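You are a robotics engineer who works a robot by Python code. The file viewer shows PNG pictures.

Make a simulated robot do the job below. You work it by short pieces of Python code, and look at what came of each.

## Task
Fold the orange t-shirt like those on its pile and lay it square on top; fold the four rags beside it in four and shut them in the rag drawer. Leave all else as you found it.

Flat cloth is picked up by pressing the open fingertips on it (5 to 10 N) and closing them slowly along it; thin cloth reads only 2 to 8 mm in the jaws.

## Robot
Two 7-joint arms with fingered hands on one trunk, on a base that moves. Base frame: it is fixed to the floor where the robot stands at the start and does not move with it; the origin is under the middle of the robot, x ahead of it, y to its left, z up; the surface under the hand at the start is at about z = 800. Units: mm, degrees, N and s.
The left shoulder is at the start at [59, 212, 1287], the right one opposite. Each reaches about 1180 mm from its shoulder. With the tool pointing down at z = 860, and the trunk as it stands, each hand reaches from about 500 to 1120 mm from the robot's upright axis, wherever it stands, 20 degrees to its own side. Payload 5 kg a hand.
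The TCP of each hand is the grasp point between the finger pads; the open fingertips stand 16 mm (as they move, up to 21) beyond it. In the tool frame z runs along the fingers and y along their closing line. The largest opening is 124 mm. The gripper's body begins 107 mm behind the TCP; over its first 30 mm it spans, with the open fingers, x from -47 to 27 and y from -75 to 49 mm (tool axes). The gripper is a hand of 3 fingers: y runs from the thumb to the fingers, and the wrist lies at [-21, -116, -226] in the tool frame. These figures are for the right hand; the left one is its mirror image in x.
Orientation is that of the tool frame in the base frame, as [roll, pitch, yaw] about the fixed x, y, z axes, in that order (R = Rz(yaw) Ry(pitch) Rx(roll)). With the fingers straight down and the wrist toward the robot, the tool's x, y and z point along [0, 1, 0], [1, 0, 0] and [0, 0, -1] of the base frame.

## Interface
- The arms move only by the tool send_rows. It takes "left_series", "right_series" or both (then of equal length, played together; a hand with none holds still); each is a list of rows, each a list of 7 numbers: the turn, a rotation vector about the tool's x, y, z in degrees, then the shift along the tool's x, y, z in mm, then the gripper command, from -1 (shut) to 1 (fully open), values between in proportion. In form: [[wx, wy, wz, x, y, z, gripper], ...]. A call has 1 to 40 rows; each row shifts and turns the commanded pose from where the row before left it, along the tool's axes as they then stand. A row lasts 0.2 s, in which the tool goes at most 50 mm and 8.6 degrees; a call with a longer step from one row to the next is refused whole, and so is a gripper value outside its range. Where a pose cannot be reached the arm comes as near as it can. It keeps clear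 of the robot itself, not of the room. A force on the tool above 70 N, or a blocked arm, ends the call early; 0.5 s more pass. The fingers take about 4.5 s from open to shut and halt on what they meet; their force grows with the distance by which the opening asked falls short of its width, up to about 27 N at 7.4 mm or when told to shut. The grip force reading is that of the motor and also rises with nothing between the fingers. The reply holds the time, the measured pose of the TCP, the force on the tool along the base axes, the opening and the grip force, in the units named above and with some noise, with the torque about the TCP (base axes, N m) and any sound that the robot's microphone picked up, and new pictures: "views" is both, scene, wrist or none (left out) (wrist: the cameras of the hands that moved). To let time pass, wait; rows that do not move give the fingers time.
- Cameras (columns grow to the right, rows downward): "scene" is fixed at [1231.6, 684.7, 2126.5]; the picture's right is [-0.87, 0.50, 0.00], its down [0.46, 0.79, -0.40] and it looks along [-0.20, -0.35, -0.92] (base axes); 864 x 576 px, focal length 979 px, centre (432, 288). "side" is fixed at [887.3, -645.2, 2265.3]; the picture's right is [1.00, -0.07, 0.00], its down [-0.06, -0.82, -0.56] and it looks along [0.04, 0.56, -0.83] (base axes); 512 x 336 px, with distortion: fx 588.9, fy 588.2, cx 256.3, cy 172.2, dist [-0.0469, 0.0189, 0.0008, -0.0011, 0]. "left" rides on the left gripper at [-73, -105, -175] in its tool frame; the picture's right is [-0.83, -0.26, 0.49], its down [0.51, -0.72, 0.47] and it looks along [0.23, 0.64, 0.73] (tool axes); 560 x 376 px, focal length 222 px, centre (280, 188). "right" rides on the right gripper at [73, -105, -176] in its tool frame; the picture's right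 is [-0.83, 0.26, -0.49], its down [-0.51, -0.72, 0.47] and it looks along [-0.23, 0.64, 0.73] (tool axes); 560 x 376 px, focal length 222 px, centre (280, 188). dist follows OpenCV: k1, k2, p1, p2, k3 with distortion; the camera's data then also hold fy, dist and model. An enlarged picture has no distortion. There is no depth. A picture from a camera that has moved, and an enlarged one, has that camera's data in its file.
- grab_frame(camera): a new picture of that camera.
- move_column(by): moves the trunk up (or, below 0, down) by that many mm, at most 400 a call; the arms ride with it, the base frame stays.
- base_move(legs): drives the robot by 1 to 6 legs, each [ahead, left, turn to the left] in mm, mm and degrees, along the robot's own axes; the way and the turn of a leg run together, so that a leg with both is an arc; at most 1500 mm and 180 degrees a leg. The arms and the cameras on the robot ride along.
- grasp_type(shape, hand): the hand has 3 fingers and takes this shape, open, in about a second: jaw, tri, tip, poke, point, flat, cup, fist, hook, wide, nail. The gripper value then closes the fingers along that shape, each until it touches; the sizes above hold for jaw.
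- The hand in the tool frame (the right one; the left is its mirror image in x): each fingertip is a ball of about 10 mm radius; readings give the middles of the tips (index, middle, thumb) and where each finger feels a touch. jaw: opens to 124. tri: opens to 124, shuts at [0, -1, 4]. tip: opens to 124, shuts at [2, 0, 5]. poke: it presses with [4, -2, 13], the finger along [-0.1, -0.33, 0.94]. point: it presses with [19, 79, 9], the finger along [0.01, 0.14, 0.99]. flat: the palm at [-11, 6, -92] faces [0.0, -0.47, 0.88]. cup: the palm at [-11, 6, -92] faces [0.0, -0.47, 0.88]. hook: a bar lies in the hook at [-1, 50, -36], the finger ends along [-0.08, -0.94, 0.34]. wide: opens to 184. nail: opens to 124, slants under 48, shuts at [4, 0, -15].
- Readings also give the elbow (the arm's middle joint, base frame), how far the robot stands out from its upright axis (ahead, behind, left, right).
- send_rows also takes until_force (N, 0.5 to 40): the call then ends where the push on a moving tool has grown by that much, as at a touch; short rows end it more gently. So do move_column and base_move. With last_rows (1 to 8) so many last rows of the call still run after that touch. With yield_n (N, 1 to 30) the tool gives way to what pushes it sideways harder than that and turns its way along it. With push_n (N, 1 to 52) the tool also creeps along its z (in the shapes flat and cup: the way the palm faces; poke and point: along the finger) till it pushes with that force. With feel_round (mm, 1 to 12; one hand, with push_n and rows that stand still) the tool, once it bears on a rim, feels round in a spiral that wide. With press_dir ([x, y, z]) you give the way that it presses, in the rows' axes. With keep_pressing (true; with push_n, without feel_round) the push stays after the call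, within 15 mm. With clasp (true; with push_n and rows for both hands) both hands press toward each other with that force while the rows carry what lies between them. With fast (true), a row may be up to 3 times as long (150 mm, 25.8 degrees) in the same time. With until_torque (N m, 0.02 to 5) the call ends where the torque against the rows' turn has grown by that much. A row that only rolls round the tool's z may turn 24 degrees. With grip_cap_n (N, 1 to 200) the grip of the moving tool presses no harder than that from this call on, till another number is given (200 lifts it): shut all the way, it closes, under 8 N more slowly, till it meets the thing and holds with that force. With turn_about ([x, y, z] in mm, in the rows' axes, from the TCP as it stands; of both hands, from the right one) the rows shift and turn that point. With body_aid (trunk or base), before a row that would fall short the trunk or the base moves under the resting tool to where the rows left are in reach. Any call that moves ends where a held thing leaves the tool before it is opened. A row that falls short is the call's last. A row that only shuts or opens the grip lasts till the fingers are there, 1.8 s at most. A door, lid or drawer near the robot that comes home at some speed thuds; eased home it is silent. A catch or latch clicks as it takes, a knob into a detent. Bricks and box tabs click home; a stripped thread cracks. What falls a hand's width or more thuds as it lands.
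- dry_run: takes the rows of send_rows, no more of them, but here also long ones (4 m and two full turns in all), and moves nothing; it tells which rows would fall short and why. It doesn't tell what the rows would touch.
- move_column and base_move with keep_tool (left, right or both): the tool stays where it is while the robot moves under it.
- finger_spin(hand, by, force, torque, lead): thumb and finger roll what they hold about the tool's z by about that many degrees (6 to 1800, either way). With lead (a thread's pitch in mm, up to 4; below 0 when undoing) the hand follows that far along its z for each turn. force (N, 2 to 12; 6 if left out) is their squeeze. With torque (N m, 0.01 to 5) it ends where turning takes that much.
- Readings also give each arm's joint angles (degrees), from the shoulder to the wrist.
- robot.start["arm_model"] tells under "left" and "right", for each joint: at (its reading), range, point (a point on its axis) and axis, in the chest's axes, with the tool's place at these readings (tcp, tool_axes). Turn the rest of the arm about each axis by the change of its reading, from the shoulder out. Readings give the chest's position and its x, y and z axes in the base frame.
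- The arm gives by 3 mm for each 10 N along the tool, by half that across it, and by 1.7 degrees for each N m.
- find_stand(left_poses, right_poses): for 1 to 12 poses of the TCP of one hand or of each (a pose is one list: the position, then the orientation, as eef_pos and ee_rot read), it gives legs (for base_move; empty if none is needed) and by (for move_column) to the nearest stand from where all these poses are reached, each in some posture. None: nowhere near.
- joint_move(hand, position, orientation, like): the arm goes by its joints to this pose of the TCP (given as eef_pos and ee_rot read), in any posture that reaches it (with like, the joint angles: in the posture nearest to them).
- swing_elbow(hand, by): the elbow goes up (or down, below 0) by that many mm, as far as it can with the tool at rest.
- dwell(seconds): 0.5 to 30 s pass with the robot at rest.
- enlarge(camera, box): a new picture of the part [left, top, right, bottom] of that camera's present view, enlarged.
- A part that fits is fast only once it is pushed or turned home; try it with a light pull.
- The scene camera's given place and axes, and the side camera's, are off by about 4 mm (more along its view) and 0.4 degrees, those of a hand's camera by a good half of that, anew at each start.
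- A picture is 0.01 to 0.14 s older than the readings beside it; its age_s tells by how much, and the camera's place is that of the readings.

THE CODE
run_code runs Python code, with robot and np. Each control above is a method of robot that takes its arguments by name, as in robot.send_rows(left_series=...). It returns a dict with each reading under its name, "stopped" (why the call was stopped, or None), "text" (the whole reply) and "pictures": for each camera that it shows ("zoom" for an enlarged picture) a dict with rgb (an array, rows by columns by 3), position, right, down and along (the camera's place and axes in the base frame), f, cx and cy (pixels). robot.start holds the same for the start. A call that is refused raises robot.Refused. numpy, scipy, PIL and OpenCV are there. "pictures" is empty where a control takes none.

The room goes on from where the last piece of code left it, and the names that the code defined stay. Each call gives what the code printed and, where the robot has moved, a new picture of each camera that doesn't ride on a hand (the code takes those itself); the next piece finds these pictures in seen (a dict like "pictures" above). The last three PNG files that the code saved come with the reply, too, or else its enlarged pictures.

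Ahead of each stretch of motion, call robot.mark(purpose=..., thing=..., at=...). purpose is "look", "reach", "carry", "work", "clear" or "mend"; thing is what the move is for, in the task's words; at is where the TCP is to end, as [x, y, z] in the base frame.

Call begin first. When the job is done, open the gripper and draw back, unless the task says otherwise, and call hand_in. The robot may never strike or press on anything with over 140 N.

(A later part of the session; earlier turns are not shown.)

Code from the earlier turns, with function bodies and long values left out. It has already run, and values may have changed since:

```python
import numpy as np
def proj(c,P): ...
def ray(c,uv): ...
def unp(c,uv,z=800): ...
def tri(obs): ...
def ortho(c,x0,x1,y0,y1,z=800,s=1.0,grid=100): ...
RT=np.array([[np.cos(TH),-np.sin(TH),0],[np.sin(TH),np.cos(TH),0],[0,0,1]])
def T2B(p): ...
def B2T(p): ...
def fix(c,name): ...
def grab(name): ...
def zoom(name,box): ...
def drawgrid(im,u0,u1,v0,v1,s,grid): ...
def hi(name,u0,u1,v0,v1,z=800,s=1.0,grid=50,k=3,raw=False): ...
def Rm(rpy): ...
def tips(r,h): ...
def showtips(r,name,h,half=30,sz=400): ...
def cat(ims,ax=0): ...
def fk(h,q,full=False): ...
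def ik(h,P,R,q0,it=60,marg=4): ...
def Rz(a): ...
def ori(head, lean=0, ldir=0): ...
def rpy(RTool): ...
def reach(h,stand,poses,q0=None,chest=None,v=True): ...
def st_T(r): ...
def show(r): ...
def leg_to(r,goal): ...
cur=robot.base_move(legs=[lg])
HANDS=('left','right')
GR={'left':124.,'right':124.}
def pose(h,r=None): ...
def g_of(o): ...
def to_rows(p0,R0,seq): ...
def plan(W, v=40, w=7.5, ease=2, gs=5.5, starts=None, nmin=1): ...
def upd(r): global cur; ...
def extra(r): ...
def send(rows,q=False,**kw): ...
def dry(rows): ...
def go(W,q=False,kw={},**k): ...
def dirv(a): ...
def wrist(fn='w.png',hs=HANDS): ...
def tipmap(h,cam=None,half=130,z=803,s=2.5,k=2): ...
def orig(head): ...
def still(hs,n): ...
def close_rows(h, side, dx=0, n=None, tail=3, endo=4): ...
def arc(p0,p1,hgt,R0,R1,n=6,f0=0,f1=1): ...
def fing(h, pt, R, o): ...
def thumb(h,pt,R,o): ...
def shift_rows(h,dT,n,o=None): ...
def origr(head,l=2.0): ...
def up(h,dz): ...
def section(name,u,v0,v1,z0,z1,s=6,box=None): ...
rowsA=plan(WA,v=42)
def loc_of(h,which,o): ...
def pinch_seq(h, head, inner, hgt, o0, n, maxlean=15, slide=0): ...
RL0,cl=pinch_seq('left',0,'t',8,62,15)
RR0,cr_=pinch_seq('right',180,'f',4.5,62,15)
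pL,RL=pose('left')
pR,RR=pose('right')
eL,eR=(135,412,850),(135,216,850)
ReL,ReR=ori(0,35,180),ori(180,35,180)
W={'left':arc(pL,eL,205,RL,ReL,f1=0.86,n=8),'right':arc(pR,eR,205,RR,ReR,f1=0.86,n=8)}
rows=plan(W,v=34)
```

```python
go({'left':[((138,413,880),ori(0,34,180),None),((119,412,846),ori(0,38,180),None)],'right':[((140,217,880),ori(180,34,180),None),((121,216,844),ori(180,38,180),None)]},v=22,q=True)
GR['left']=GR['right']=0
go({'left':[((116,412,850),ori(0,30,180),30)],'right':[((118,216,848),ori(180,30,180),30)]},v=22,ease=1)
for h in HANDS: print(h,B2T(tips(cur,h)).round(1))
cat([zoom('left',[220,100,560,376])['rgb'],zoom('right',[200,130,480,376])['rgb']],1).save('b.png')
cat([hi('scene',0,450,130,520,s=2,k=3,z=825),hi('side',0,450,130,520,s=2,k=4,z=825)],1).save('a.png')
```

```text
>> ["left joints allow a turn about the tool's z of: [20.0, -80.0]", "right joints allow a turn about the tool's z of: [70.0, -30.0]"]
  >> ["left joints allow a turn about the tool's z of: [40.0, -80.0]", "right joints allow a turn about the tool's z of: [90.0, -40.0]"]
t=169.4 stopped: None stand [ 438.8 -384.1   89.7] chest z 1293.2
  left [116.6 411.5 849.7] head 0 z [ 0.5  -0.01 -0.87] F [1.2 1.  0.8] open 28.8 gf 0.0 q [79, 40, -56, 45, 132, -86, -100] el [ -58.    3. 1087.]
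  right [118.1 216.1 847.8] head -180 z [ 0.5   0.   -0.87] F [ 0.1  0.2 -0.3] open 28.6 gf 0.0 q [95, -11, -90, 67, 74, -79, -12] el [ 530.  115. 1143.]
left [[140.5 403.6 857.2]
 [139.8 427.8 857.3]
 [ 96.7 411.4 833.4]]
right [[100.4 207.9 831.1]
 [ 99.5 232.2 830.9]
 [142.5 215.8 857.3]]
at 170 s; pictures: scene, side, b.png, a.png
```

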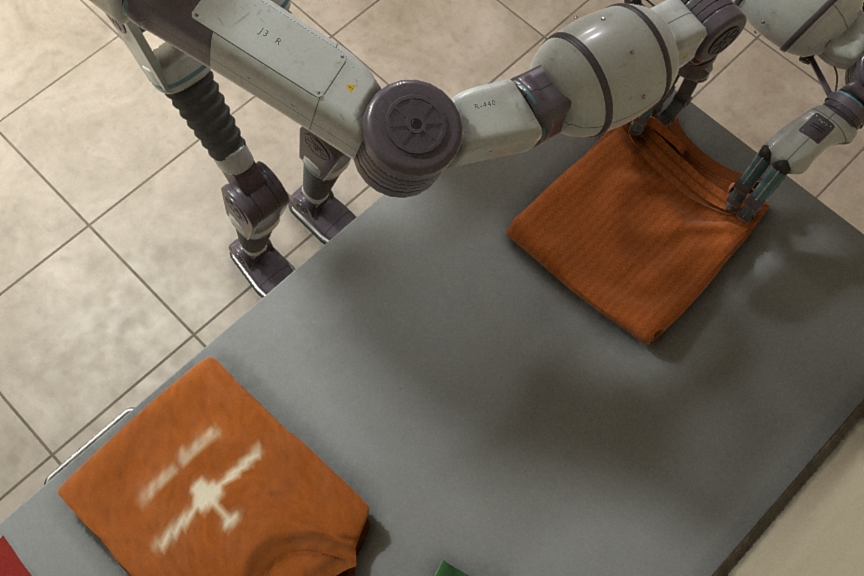

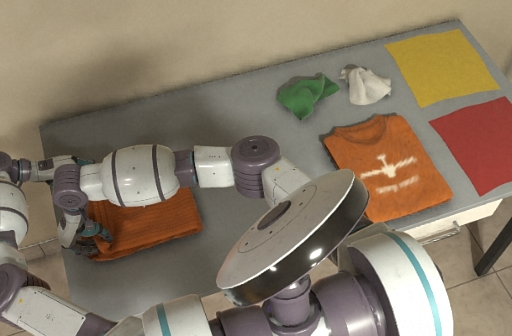

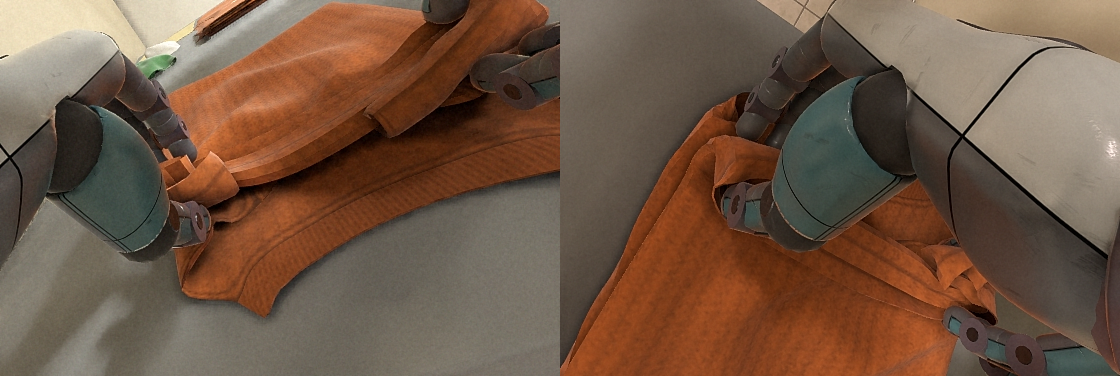

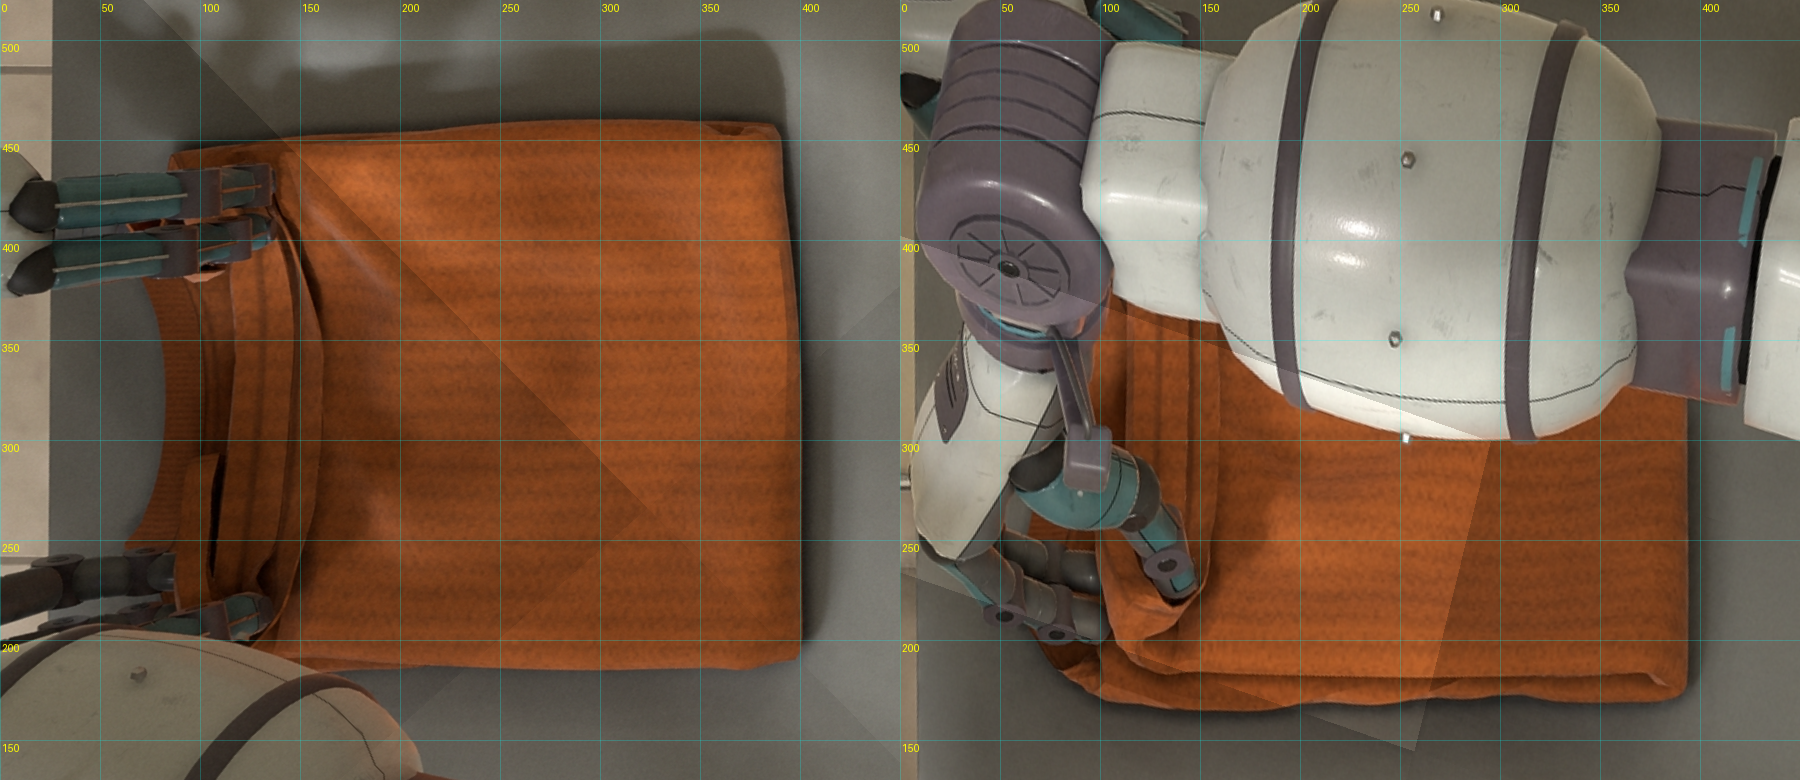

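```python
cat([hi('scene',780,1180,-30,450,s=2,k=3,z=840),hi('side',780,1180,-30,450,s=2,k=5,z=840)],1).save('a.png')
FL,FR=(372,420),(380,215)
WA={'left':[((104,412,875),ori(0,22,180),40),((230,418,895),ori(-8),44),((FL[0],FL[1],868),ori(-15,12,0),44)],
    'right':[((106,216,875),ori(176,22,180),40),((240,200,905),ori(100),44),((FR[0],FR[1],868),ori(15,12,0),44)]}
rowsA=plan(WA,v=40,w=8.3); dry(rowsA)
def pair(c,ang,half,toe,lean,z):
    # ang: direction the face looks to (0 at pick-up, 90 at the pile)
    n=dirv(ang+90); c=np.array([c[0],c[1],z],float)
    return (c+n*half,ori(ang-toe,lean,ang+180),None),(c-n*half,ori(ang+toe,lean,ang+180),None)
ps=[pair((376,318),0,103,15,-12,822),pair((360,318),5,103,15,0,950),pair((380,360),40,103,15,20,1150),pair((439,480),90,103,15,40,1265)]
WB={'left':WA['left']+[p[0] for p in ps],'right':WA['right']+[p[1] for p in ps]}
dry(plan(WB,v=70,w=14,gs=100,ease=0))
```

```text
dry(24): every row is in reach
left fingertips at the last pose, as now bent (base frame): [[740.0, 379.0, 858.0], [740.0, 403.0, 857.0], [691.0, 387.0, 869.0]]
right fingertips at the last pose, as now bent (base frame): [[795.0, 209.0, 859.0], [808.0, 189.0, 857.0], [757.0, 177.0, 870.0]]
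dry(23): every row is in reach
left fingertips at the last pose, as now bent (base frame): [[676.0, 456.0, 1275.0], [652.0, 455.0, 1279.0], [665.0, 416.0, 1246.0]]
right fingertips at the last pose, as now bent (base frame): [[849.0, 502.0, 1275.0], [869.0, 514.0, 1280.0], [878.0, 473.0, 1246.0]]
at 170 s; pictures: scene, side, a.png
```

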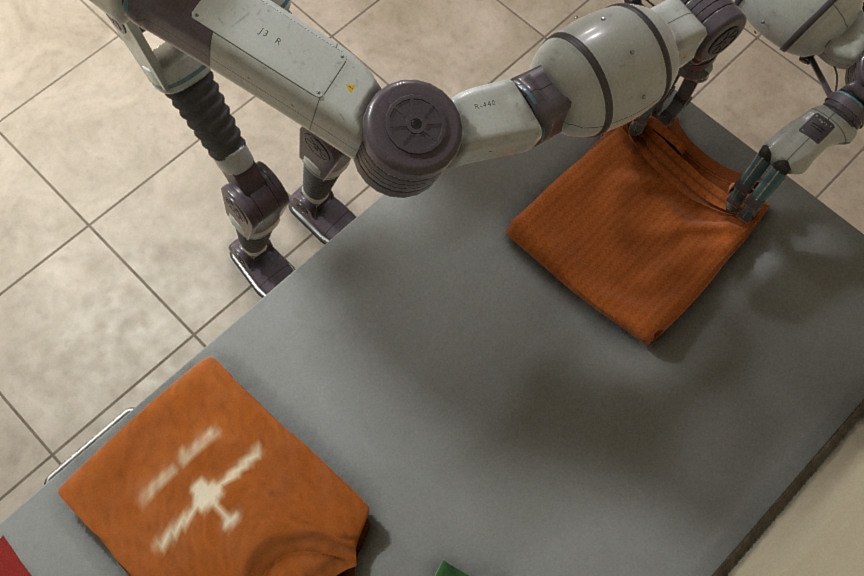

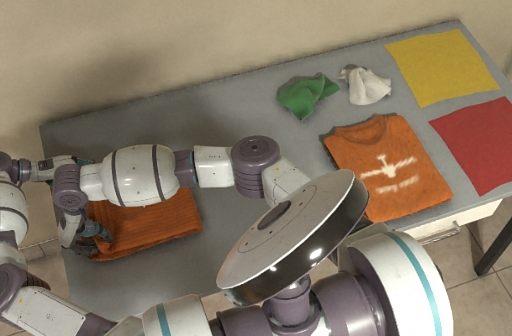

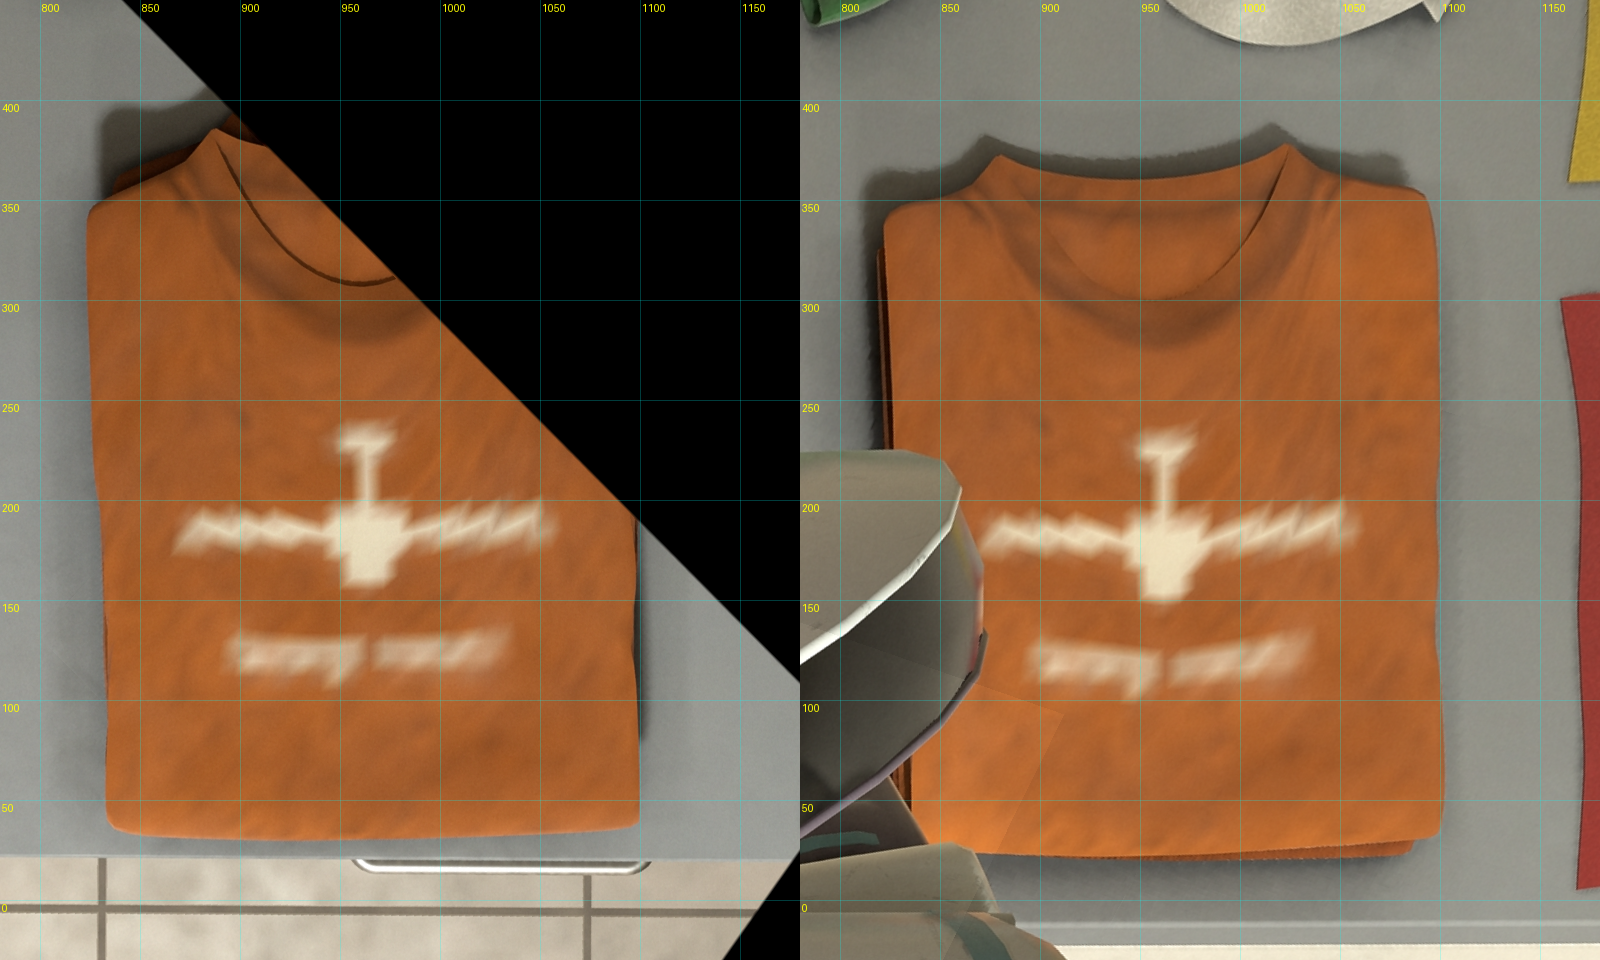

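```python
robot.mark(purpose='reach',thing='orange t-shirt',at=list(T2B((380,215,822)).round()))
send(rowsA)
cat([tipmap('left',z=820,half=110,s=3),tipmap('right',z=820,half=110,s=3)],1).save('a.png')
cat([hi('scene',0,450,130,520,s=2,k=3,z=820),hi('side',0,450,130,520,s=2,k=4,z=820)],1).save('b.png')
cat([grab('left')['rgb'],grab('right')['rgb']],1).save('c.png')
```

```text
>> ["left joints allow a turn about the tool's z of: [50.0, -50.0]", "right joints allow a turn about the tool's z of: [10.0, -360.0]"]
t=174.8 stopped: None stand [ 438.8 -384.1   89.7] chest z 1293.0
  left [371.3 421.3 868.1] head -15 z [-0.21  0.01 -0.98] F [-0.6 -0.4 -0.4] open 44.2 gf 0.0 q [95, 24, -78, 64, 98, -79, -69] el [  66.  105. 1151.]
  right [379.9 214.2 867.9] head 15 z [-0.21  0.01 -0.98] F [ 0.1  0.2 -0.2] open 42.9 gf 0.1 q [99, 17, -97, 106, 65, -107, 165] el [ 760.  127. 1171.]
at 175 s; pictures: scene, side, a.png, b.png, c.png
```

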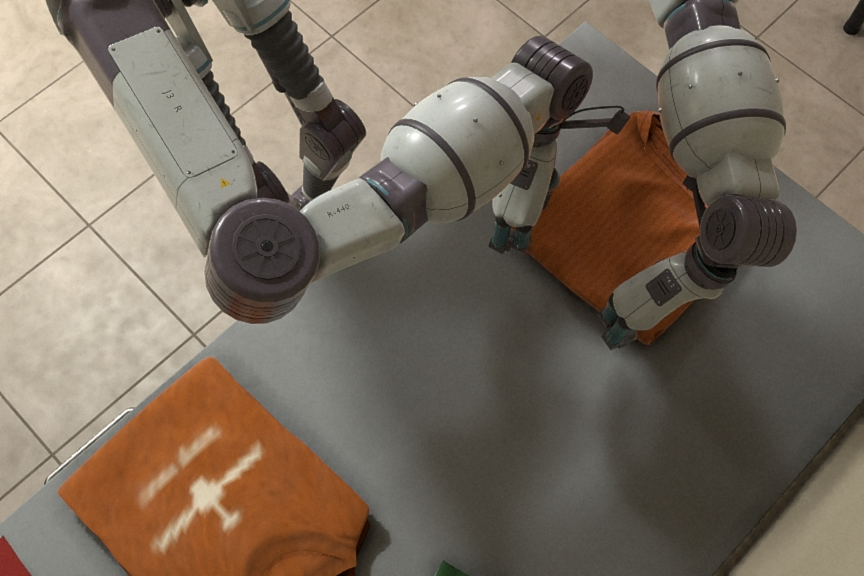

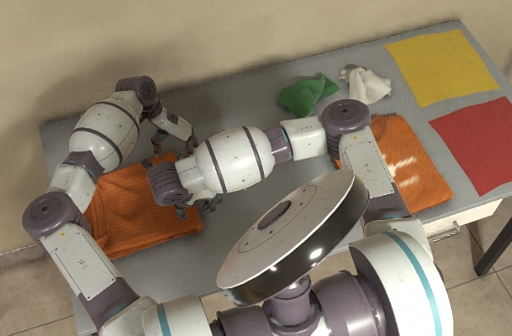

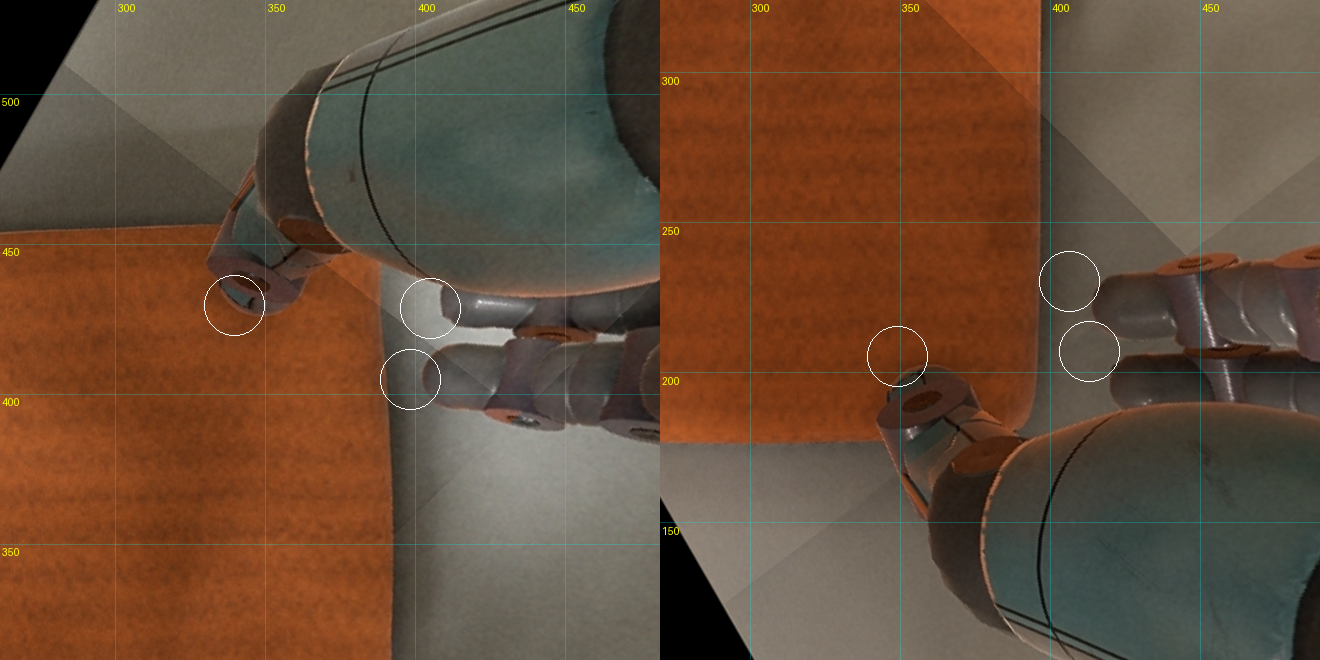

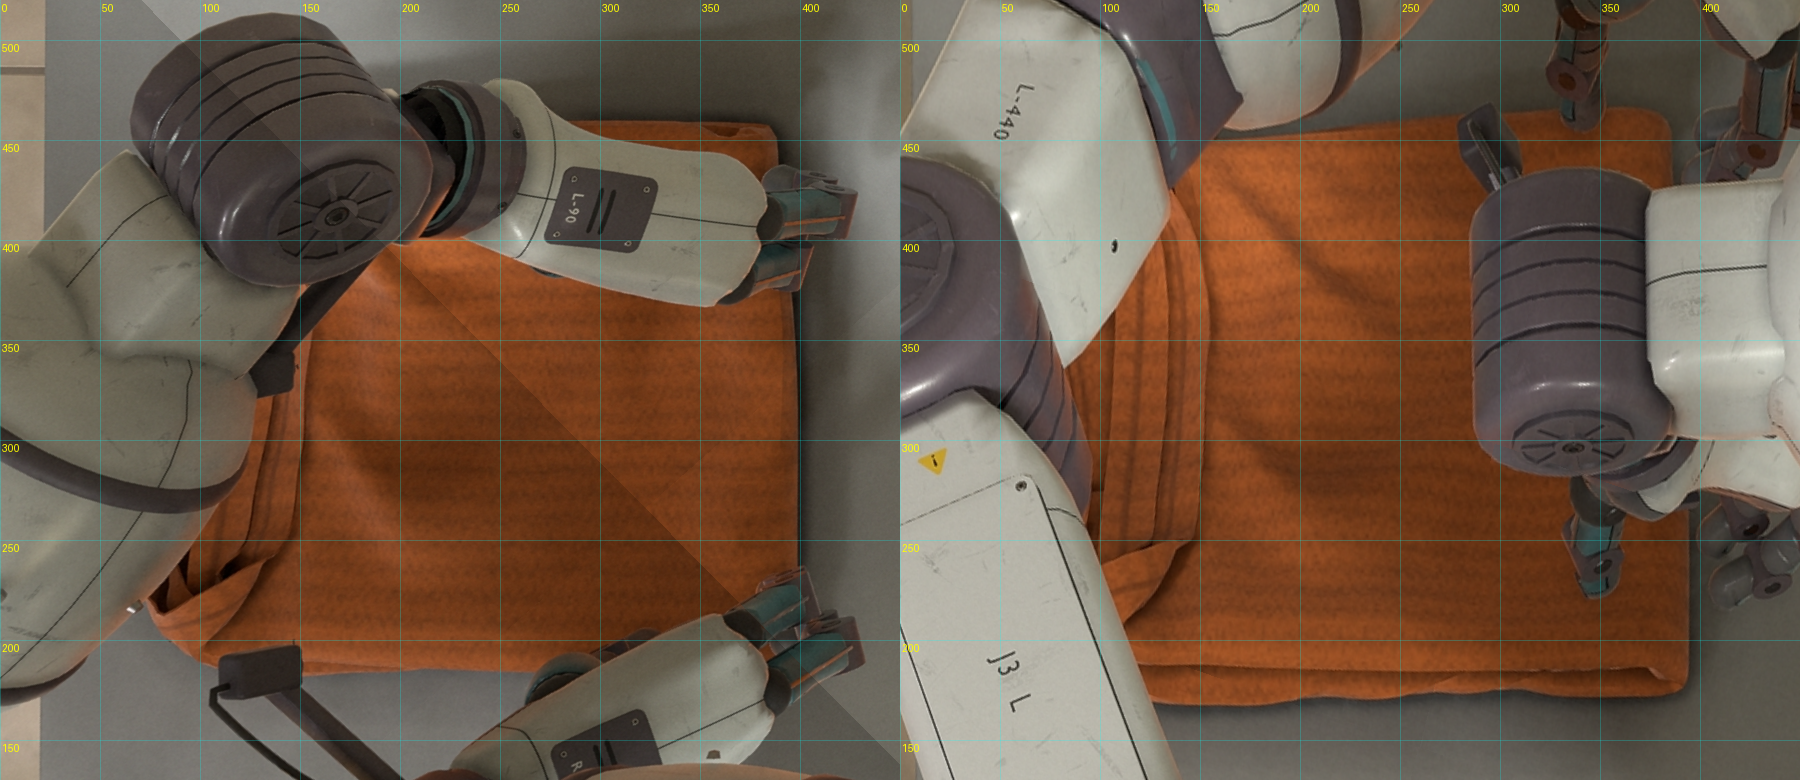

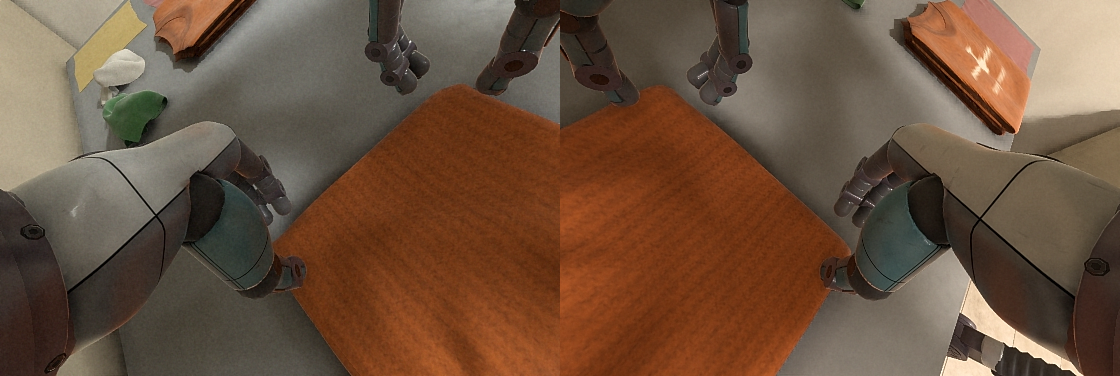

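```python
go({'left':[((376,421,826),None,42)],'right':[((384,214,826),None,42)]},v=18,q=True)
for h in HANDS: print(h,B2T(tips(cur,h)).round(1),cur[h+'_wrist_force'])
a=cat([zoom('left',[220,170,400,320])['rgb'],zoom('right',[160,170,340,320])['rgb']],1)
go({'left':[((374,421,823),None,20)],'right':[((382,214,823),None,20)]},gs=4,ease=0)
for h in HANDS: print(h,B2T(tips(cur,h)).round(1))
cat([a,cat([zoom('left',[220,170,400,320])['rgb'],zoom('right',[160,170,340,320])['rgb']],1)]).save('a.png')
cat([zoom('scene',[480,190,680,370])['rgb'],zoom('side',[165,185,235,250])['rgb']],1).save('b.png')
```

```text
>> ['left_touch: [-, [22.0, 27.5, 16.4], -]', "left joints allow a turn about the tool's z of: [50.0, -50.0]", "right joints allow a turn about the tool's z of: [10.0, -360.0]"]
left [[402.3 403.8 814.2]
 [408.9 427.3 813.7]
 [345.3 427.8 828.4]] [-0.4, -0.3, 0.9]
right [[410.6 229.8 815.1]
 [416.1 206.2 814.2]
 [353.2 205.  829. ]] [0.2, -0.2, 0.0]
  >> ["left joints allow a turn about the tool's z of: [50.0, -50.0]", "right joints allow a turn about the tool's z of: [10.0, -360.0]"]
t=179.1 stopped: None stand [ 438.8 -384.1   89.6] chest z 1292.7
  left [374.1 420.9 823.6] head -15 z [-0.21  0.01 -0.98] F [-0.7 -0.3  1.1] open 18.0 gf 2.9 q [92, 23, -80, 61, 98, -76, -71] el [  77.  103. 1132.]
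  right [382.2 214.6 823.9] head 15 z [-0.21  0.   -0.98] F [0.8 0.1 0.6] open 15.8 gf 1.5 q [97, 17, -99, 103, 62, -104, 165] el [ 758.  121. 1149.]
left [[387.2 407.2 816.4]
 [394.8 432.5 815.6]
 [360.3 424.1 824.7]]
right [[395.3 227.5 817.1]
 [399.6 203.1 816.2]
 [366.6 212.3 824.4]]
at 180 s; pictures: scene, side, a.png, b.png
```

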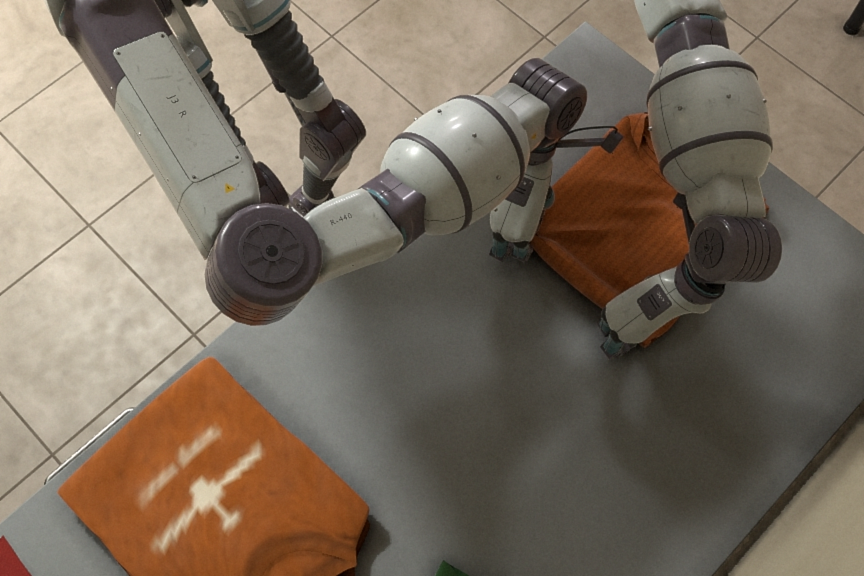

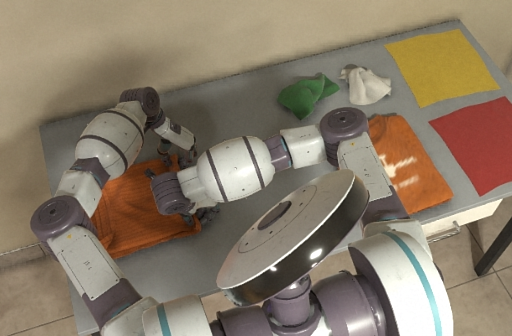

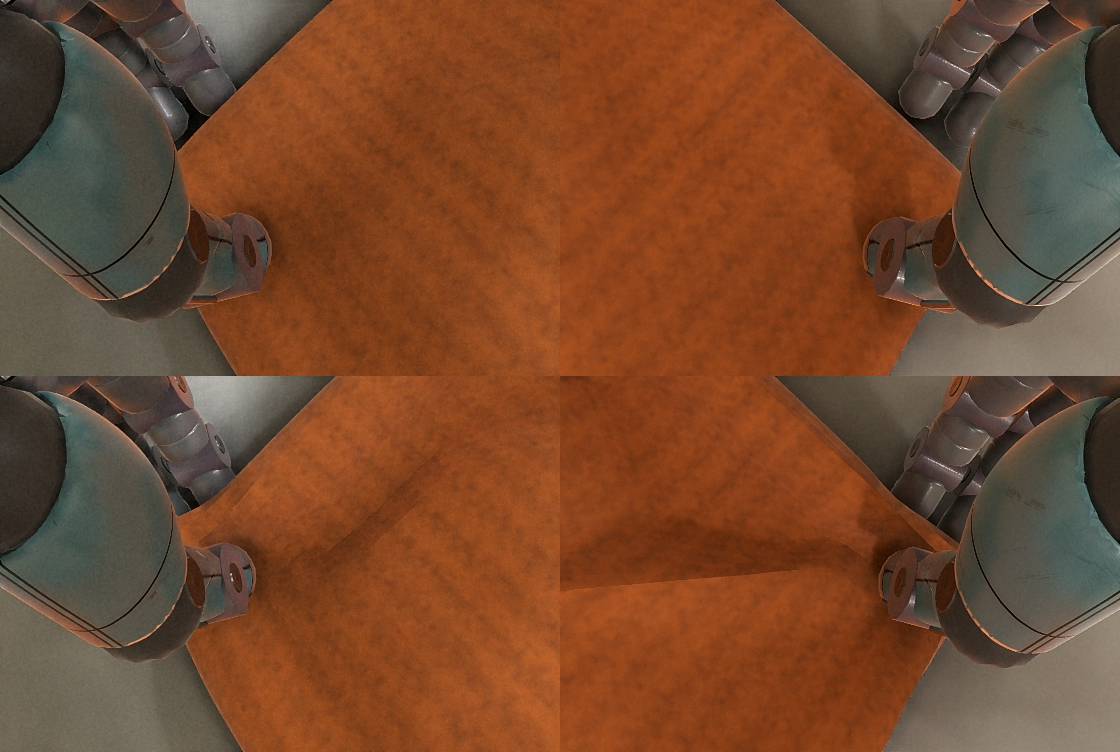

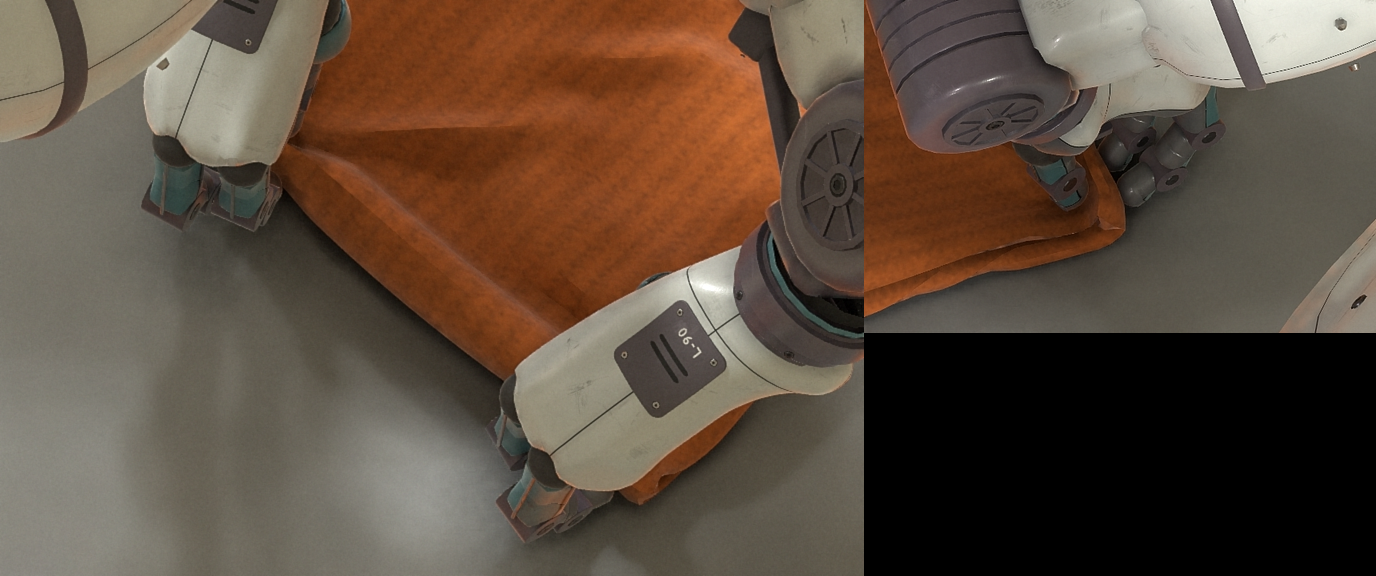

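```python
send({h:close_rows(h,0,n=5,tail=2) for h in HANDS})
for h in HANDS: print(h,cur[h+'_fingertips'])
robot.mark(purpose='carry',thing='orange t-shirt',at=list(T2B((1068,50,865)).round()))
ps=[pair((376,318),0,103,15,-10,845),pair((362,318),2,103,15,-4,910),pair((350,320),8,103,15,3,985)]
if min(cur['left_opening'],cur['right_opening'])>3:
    go({'left':[p[0] for p in ps],'right':[p[1] for p in ps]},v=22)
cat([zoom('left',[220,150,440,340])['rgb'],zoom('right',[120,150,340,340])['rgb']],1).save('a.png')
cat([zoom('scene',[470,80,800,360])['rgb'],zoom('side',[60,120,260,270])['rgb']],1).save('b.png')
```

```text
>> ['left_mean force: [-0.42, -0.61, 1.84]', 'right_mean force: [0.02, 0.35, 1.07]', "left joints allow a turn about the tool's z of: [50.0, -50.0]", "right joints allow a turn about the tool's z of: [10.0, -360.0]"]
t=181.6 stopped: None stand [ 438.8 -384.1   89.6] chest z 1292.7
  left [373.8 420.9 824.4] head -15 z [-0.21  0.01 -0.98] F [-0.8 -0.5  2.5] open 9.0 gf 27.4 q [92, 23, -80, 61, 98, -76, -71] el [  77.  103. 1133.]
  right [381.9 214.5 824.5] head 15 z [-0.21  0.   -0.98] F [-0.1  0.2  2.1] open 5.3 gf 26.1 q [97, 17, -99, 103, 62, -104, 165] el [ 758.  121. 1149.]
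left [[-7.9, 14.0, 3.7], [15.9, 13.1, 3.5], [-1.0, -11.7, 1.3]]
right [[9.6, 11.6, 4.4], [-15.1, 11.5, 3.6], [2.8, -9.1, 2.6]]
  >> ["left joints allow a turn about the tool's z of: [110.0, -60.0]", "right joints allow a turn about the tool's z of: [10.0, -130.0]"]
t=184.1 stopped: None stand [ 438.8 -384.1   89.7] chest z 1293.0
  left [335.4 422.8 984.7] head -7 z [ 0.04  0.   -1.  ] F [ 0.   0.  -0.6] open 7.7 gf 26.7 q [95, 34, -69, 72, 108, -77, -65] el [  -9.   76. 1173.]
  right [364.2 218.1 984.1] head 23 z [ 0.05 -0.   -1.  ] F [-0.3  0.2 -0.7] open 5.3 gf 27.1 q [125, 5, -112, 103, 86, -106, 161] el [ 666.  145. 1370.]
at 185 s; pictures: scene, side, a.png, b.png
```

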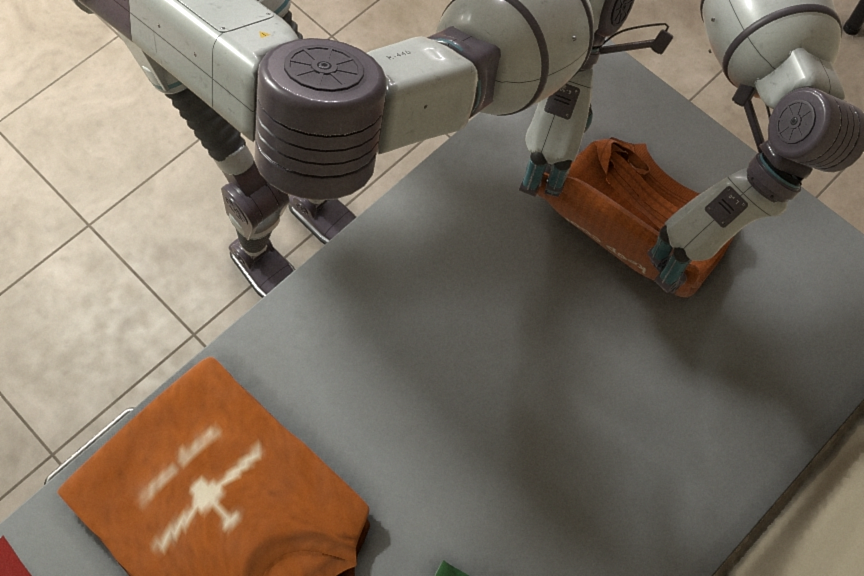

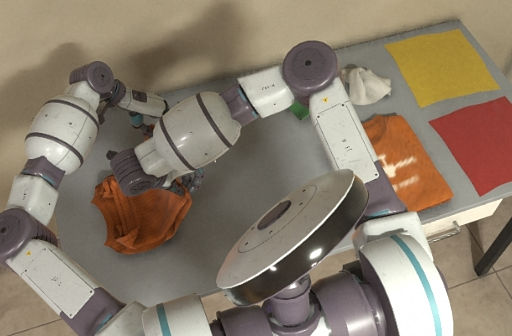

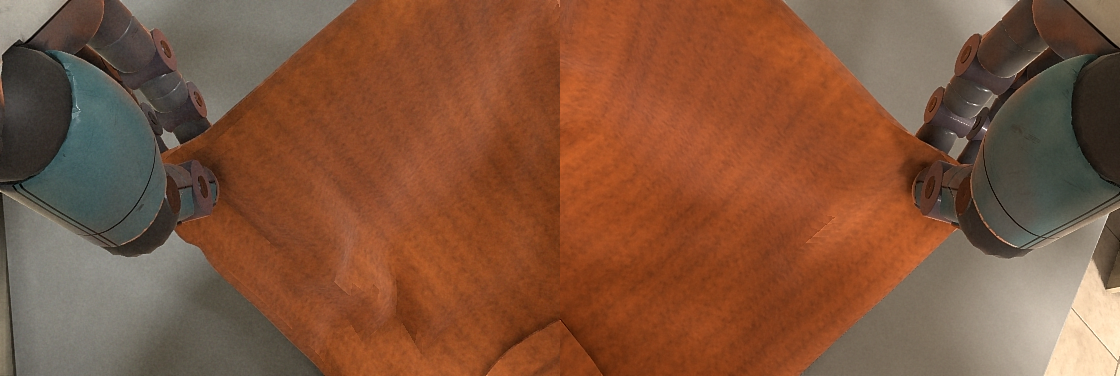

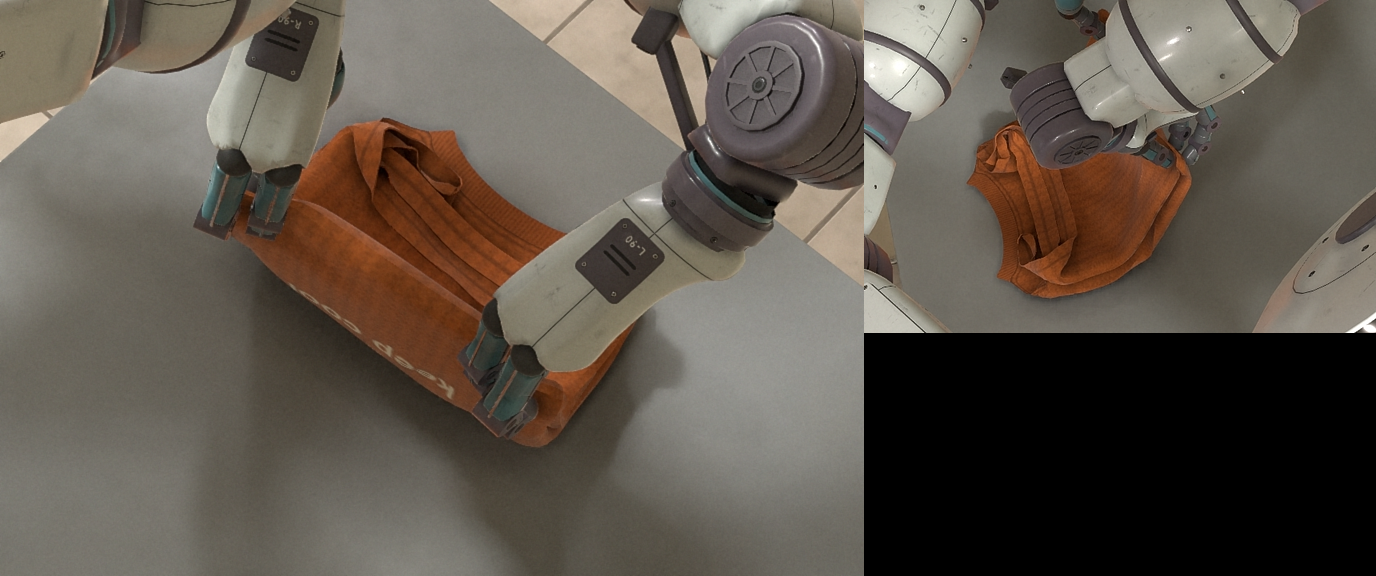

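```python
ps=[pair((340,335),18,103,15,10,1090),pair((365,375),42,103,15,22,1195),pair((410,420),70,103,15,32,1250),pair((439,440),90,103,15,38,1262)]
rows=plan({'left':[p[0] for p in ps],'right':[p[1] for p in ps]},v=26,w=5.5,ease=3); t=dry(rows)
if 'every row' in t: send(rows)
cat([grab('left')['rgb'],grab('right')['rgb']],1).save('a.png')
cat([zoom('scene',[400,150,864,500])['rgb'],zoom('side',[100,0,330,200])['rgb']],1).save('b.png')
```

```text
dry(22): every row is in reach
left fingertips at the last pose, as now bent (base frame): [[687.0, 410.0, 1263.0], [662.0, 408.0, 1268.0], [678.0, 389.0, 1253.0]]
right fingertips at the last pose, as now bent (base frame): [[863.0, 456.0, 1265.0], [885.0, 466.0, 1269.0], [880.0, 443.0, 1256.0]]
  >> ["left joints allow a turn about the tool's z of: [220.0, -110.0]", "right joints allow a turn about the tool's z of: [110.0, -40.0]"]
t=189.8 stopped: None stand [ 438.8 -384.2   89.7] chest z 1292.9
  left [ 336.2  439.9 1261.2] head 72 z [ 0.    0.62 -0.79] F [1.1 0.4 0.8] open 6.4 gf 26.9 q [102, 46, -65, 116, 27, -68, 52] el [ -88.   30. 1230.]
  right [ 542.8  438.  1263.4] head 109 z [ 0.    0.62 -0.78] F [-0.2 -0.3 -0.7] open 4.8 gf 27.3 q [145, 44, -118, 116, 28, -52, 86] el [ 964.  -10. 1466.]
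at 190 s; pictures: scene, side, a.png, b.png
```

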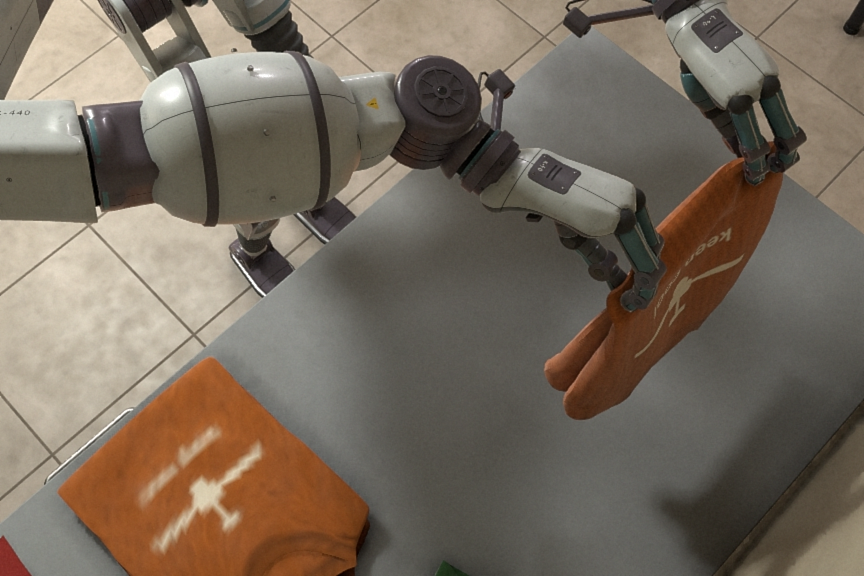

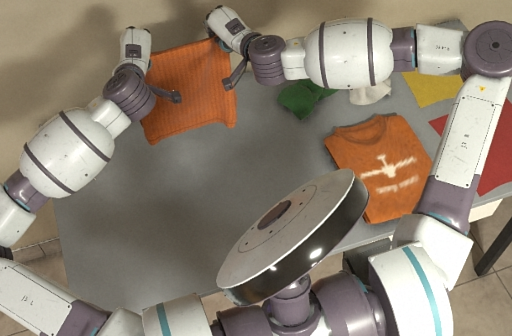

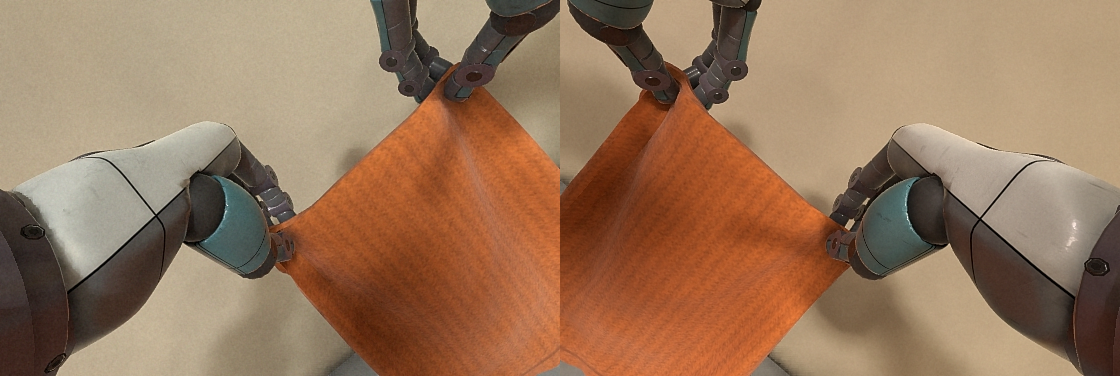

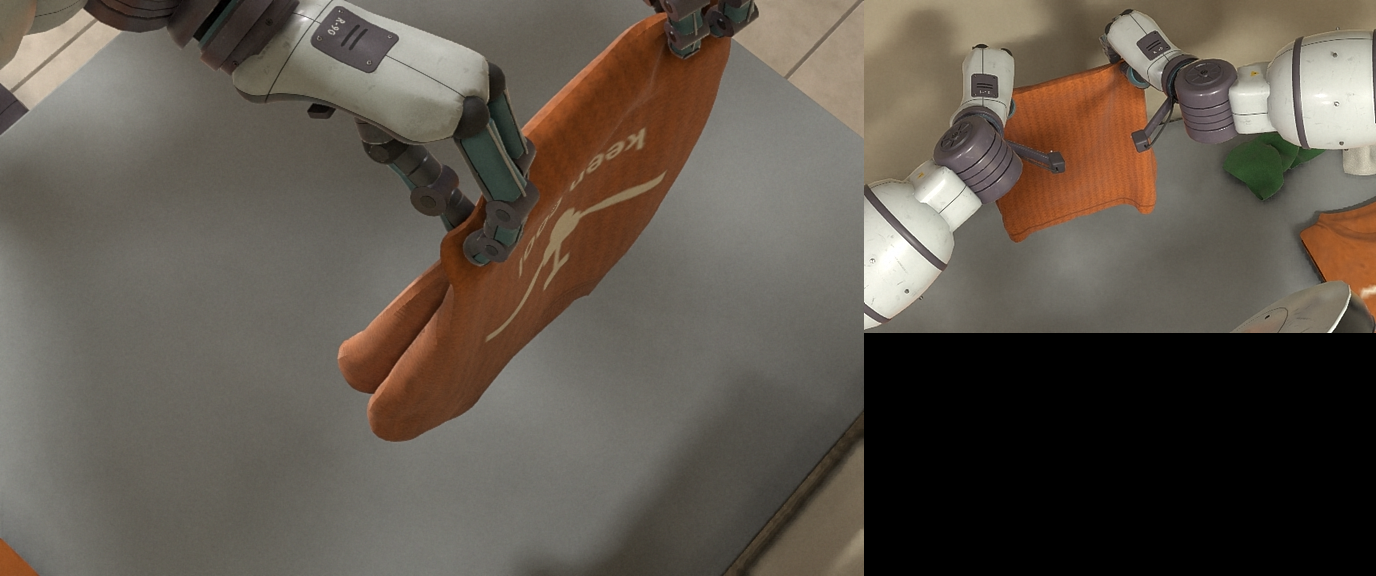

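```python
def laypath(du=0,dv=0):
    pts=[(420,1235,38),(350,1190,38),(250,1110,38),(150,1010,38),(80,925,38),(48,872,38)]
    ps=[pair((964+du,v+dv),90,103,15,l,z) for v,z,l in pts]
    return {'left':[p[0] for p in ps],'right':[p[1] for p in ps]}
for sv in(-450,-500): dry(plan(laypath(-525,-384-sv),v=40))
```

```text
dry(17): left hand would fall short: row 13 (row 13: joint 4 at its end (1 is at the shoulder); short by 10.0 mm and 0.0 degrees; another posture of the arm reaches the last pose; with body_aid the robot looks for a place from which the rows are in reach)
left fingertips at the last pose, as now bent (base frame): [[771.0, 93.0, 874.0], [745.0, 94.0, 879.0], [757.0, 75.0, 865.0]]
right fingertips at the last pose, as now bent (base frame): [[949.0, 143.0, 874.0], [971.0, 153.0, 878.0], [965.0, 131.0, 865.0]]
dry(18): every row is in reach
left fingertips at the last pose, as now bent (base frame): [[757.0, 142.0, 874.0], [732.0, 143.0, 879.0], [744.0, 123.0, 865.0]]
right fingertips at the last pose, as now bent (base frame): [[936.0, 192.0, 874.0], [958.0, 202.0, 878.0], [952.0, 179.0, 865.0]]
at 191 s; pictures: scene, side
```

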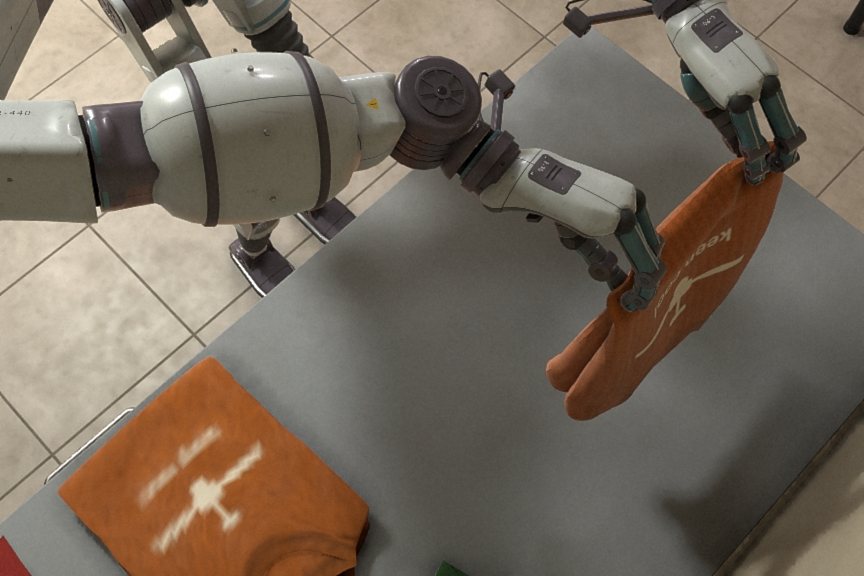

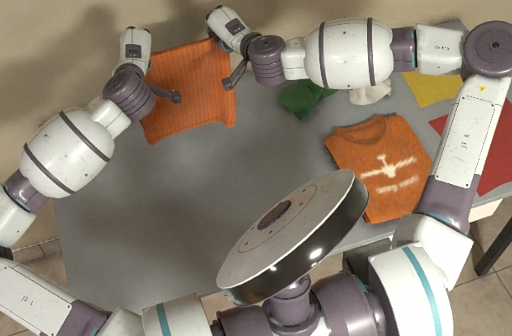

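```python
c=grab('scene'); print([B2T(unp(c,p,900)).round() for p in[(40,2),(22,25),(0,55)]])
r=upd(robot.base_move(legs=[leg_to(cur,(964,-505,90))])); print(extra(r)); show(cur)
cat([zoom('scene',[0,250,500,576])['rgb'],zoom('side',[260,20,500,240])['rgb']],1).save('b.png')
cat([grab('left')['rgb'],grab('right')['rgb']],1).save('a.png')
```

```text
[array([ 649., -579.,  900.]), array([ 695., -562.,  900.]), array([ 752., -539.,  900.])]
[]
t=196.7 stopped: None stand [ 967.9 -505.2   89.8] chest z 1292.8
  left [ 865.4  322.8 1260.6] head 72 z [ 0.    0.62 -0.79] F [1.4 0.5 0.5] open 6.4 gf 27.2 q [102, 46, -65, 116, 27, -68, 52] el [ 441.  -89. 1230.]
  right [1071.9  321.3 1262.9] head 109 z [ 0.    0.62 -0.78] F [-0.2 -0.1 -0.8] open 4.8 gf 26.6 q [145, 44, -118, 116, 28, -52, 86] el [1494. -126. 1465.]
at 197 s; pictures: scene, side, b.png, a.png
```

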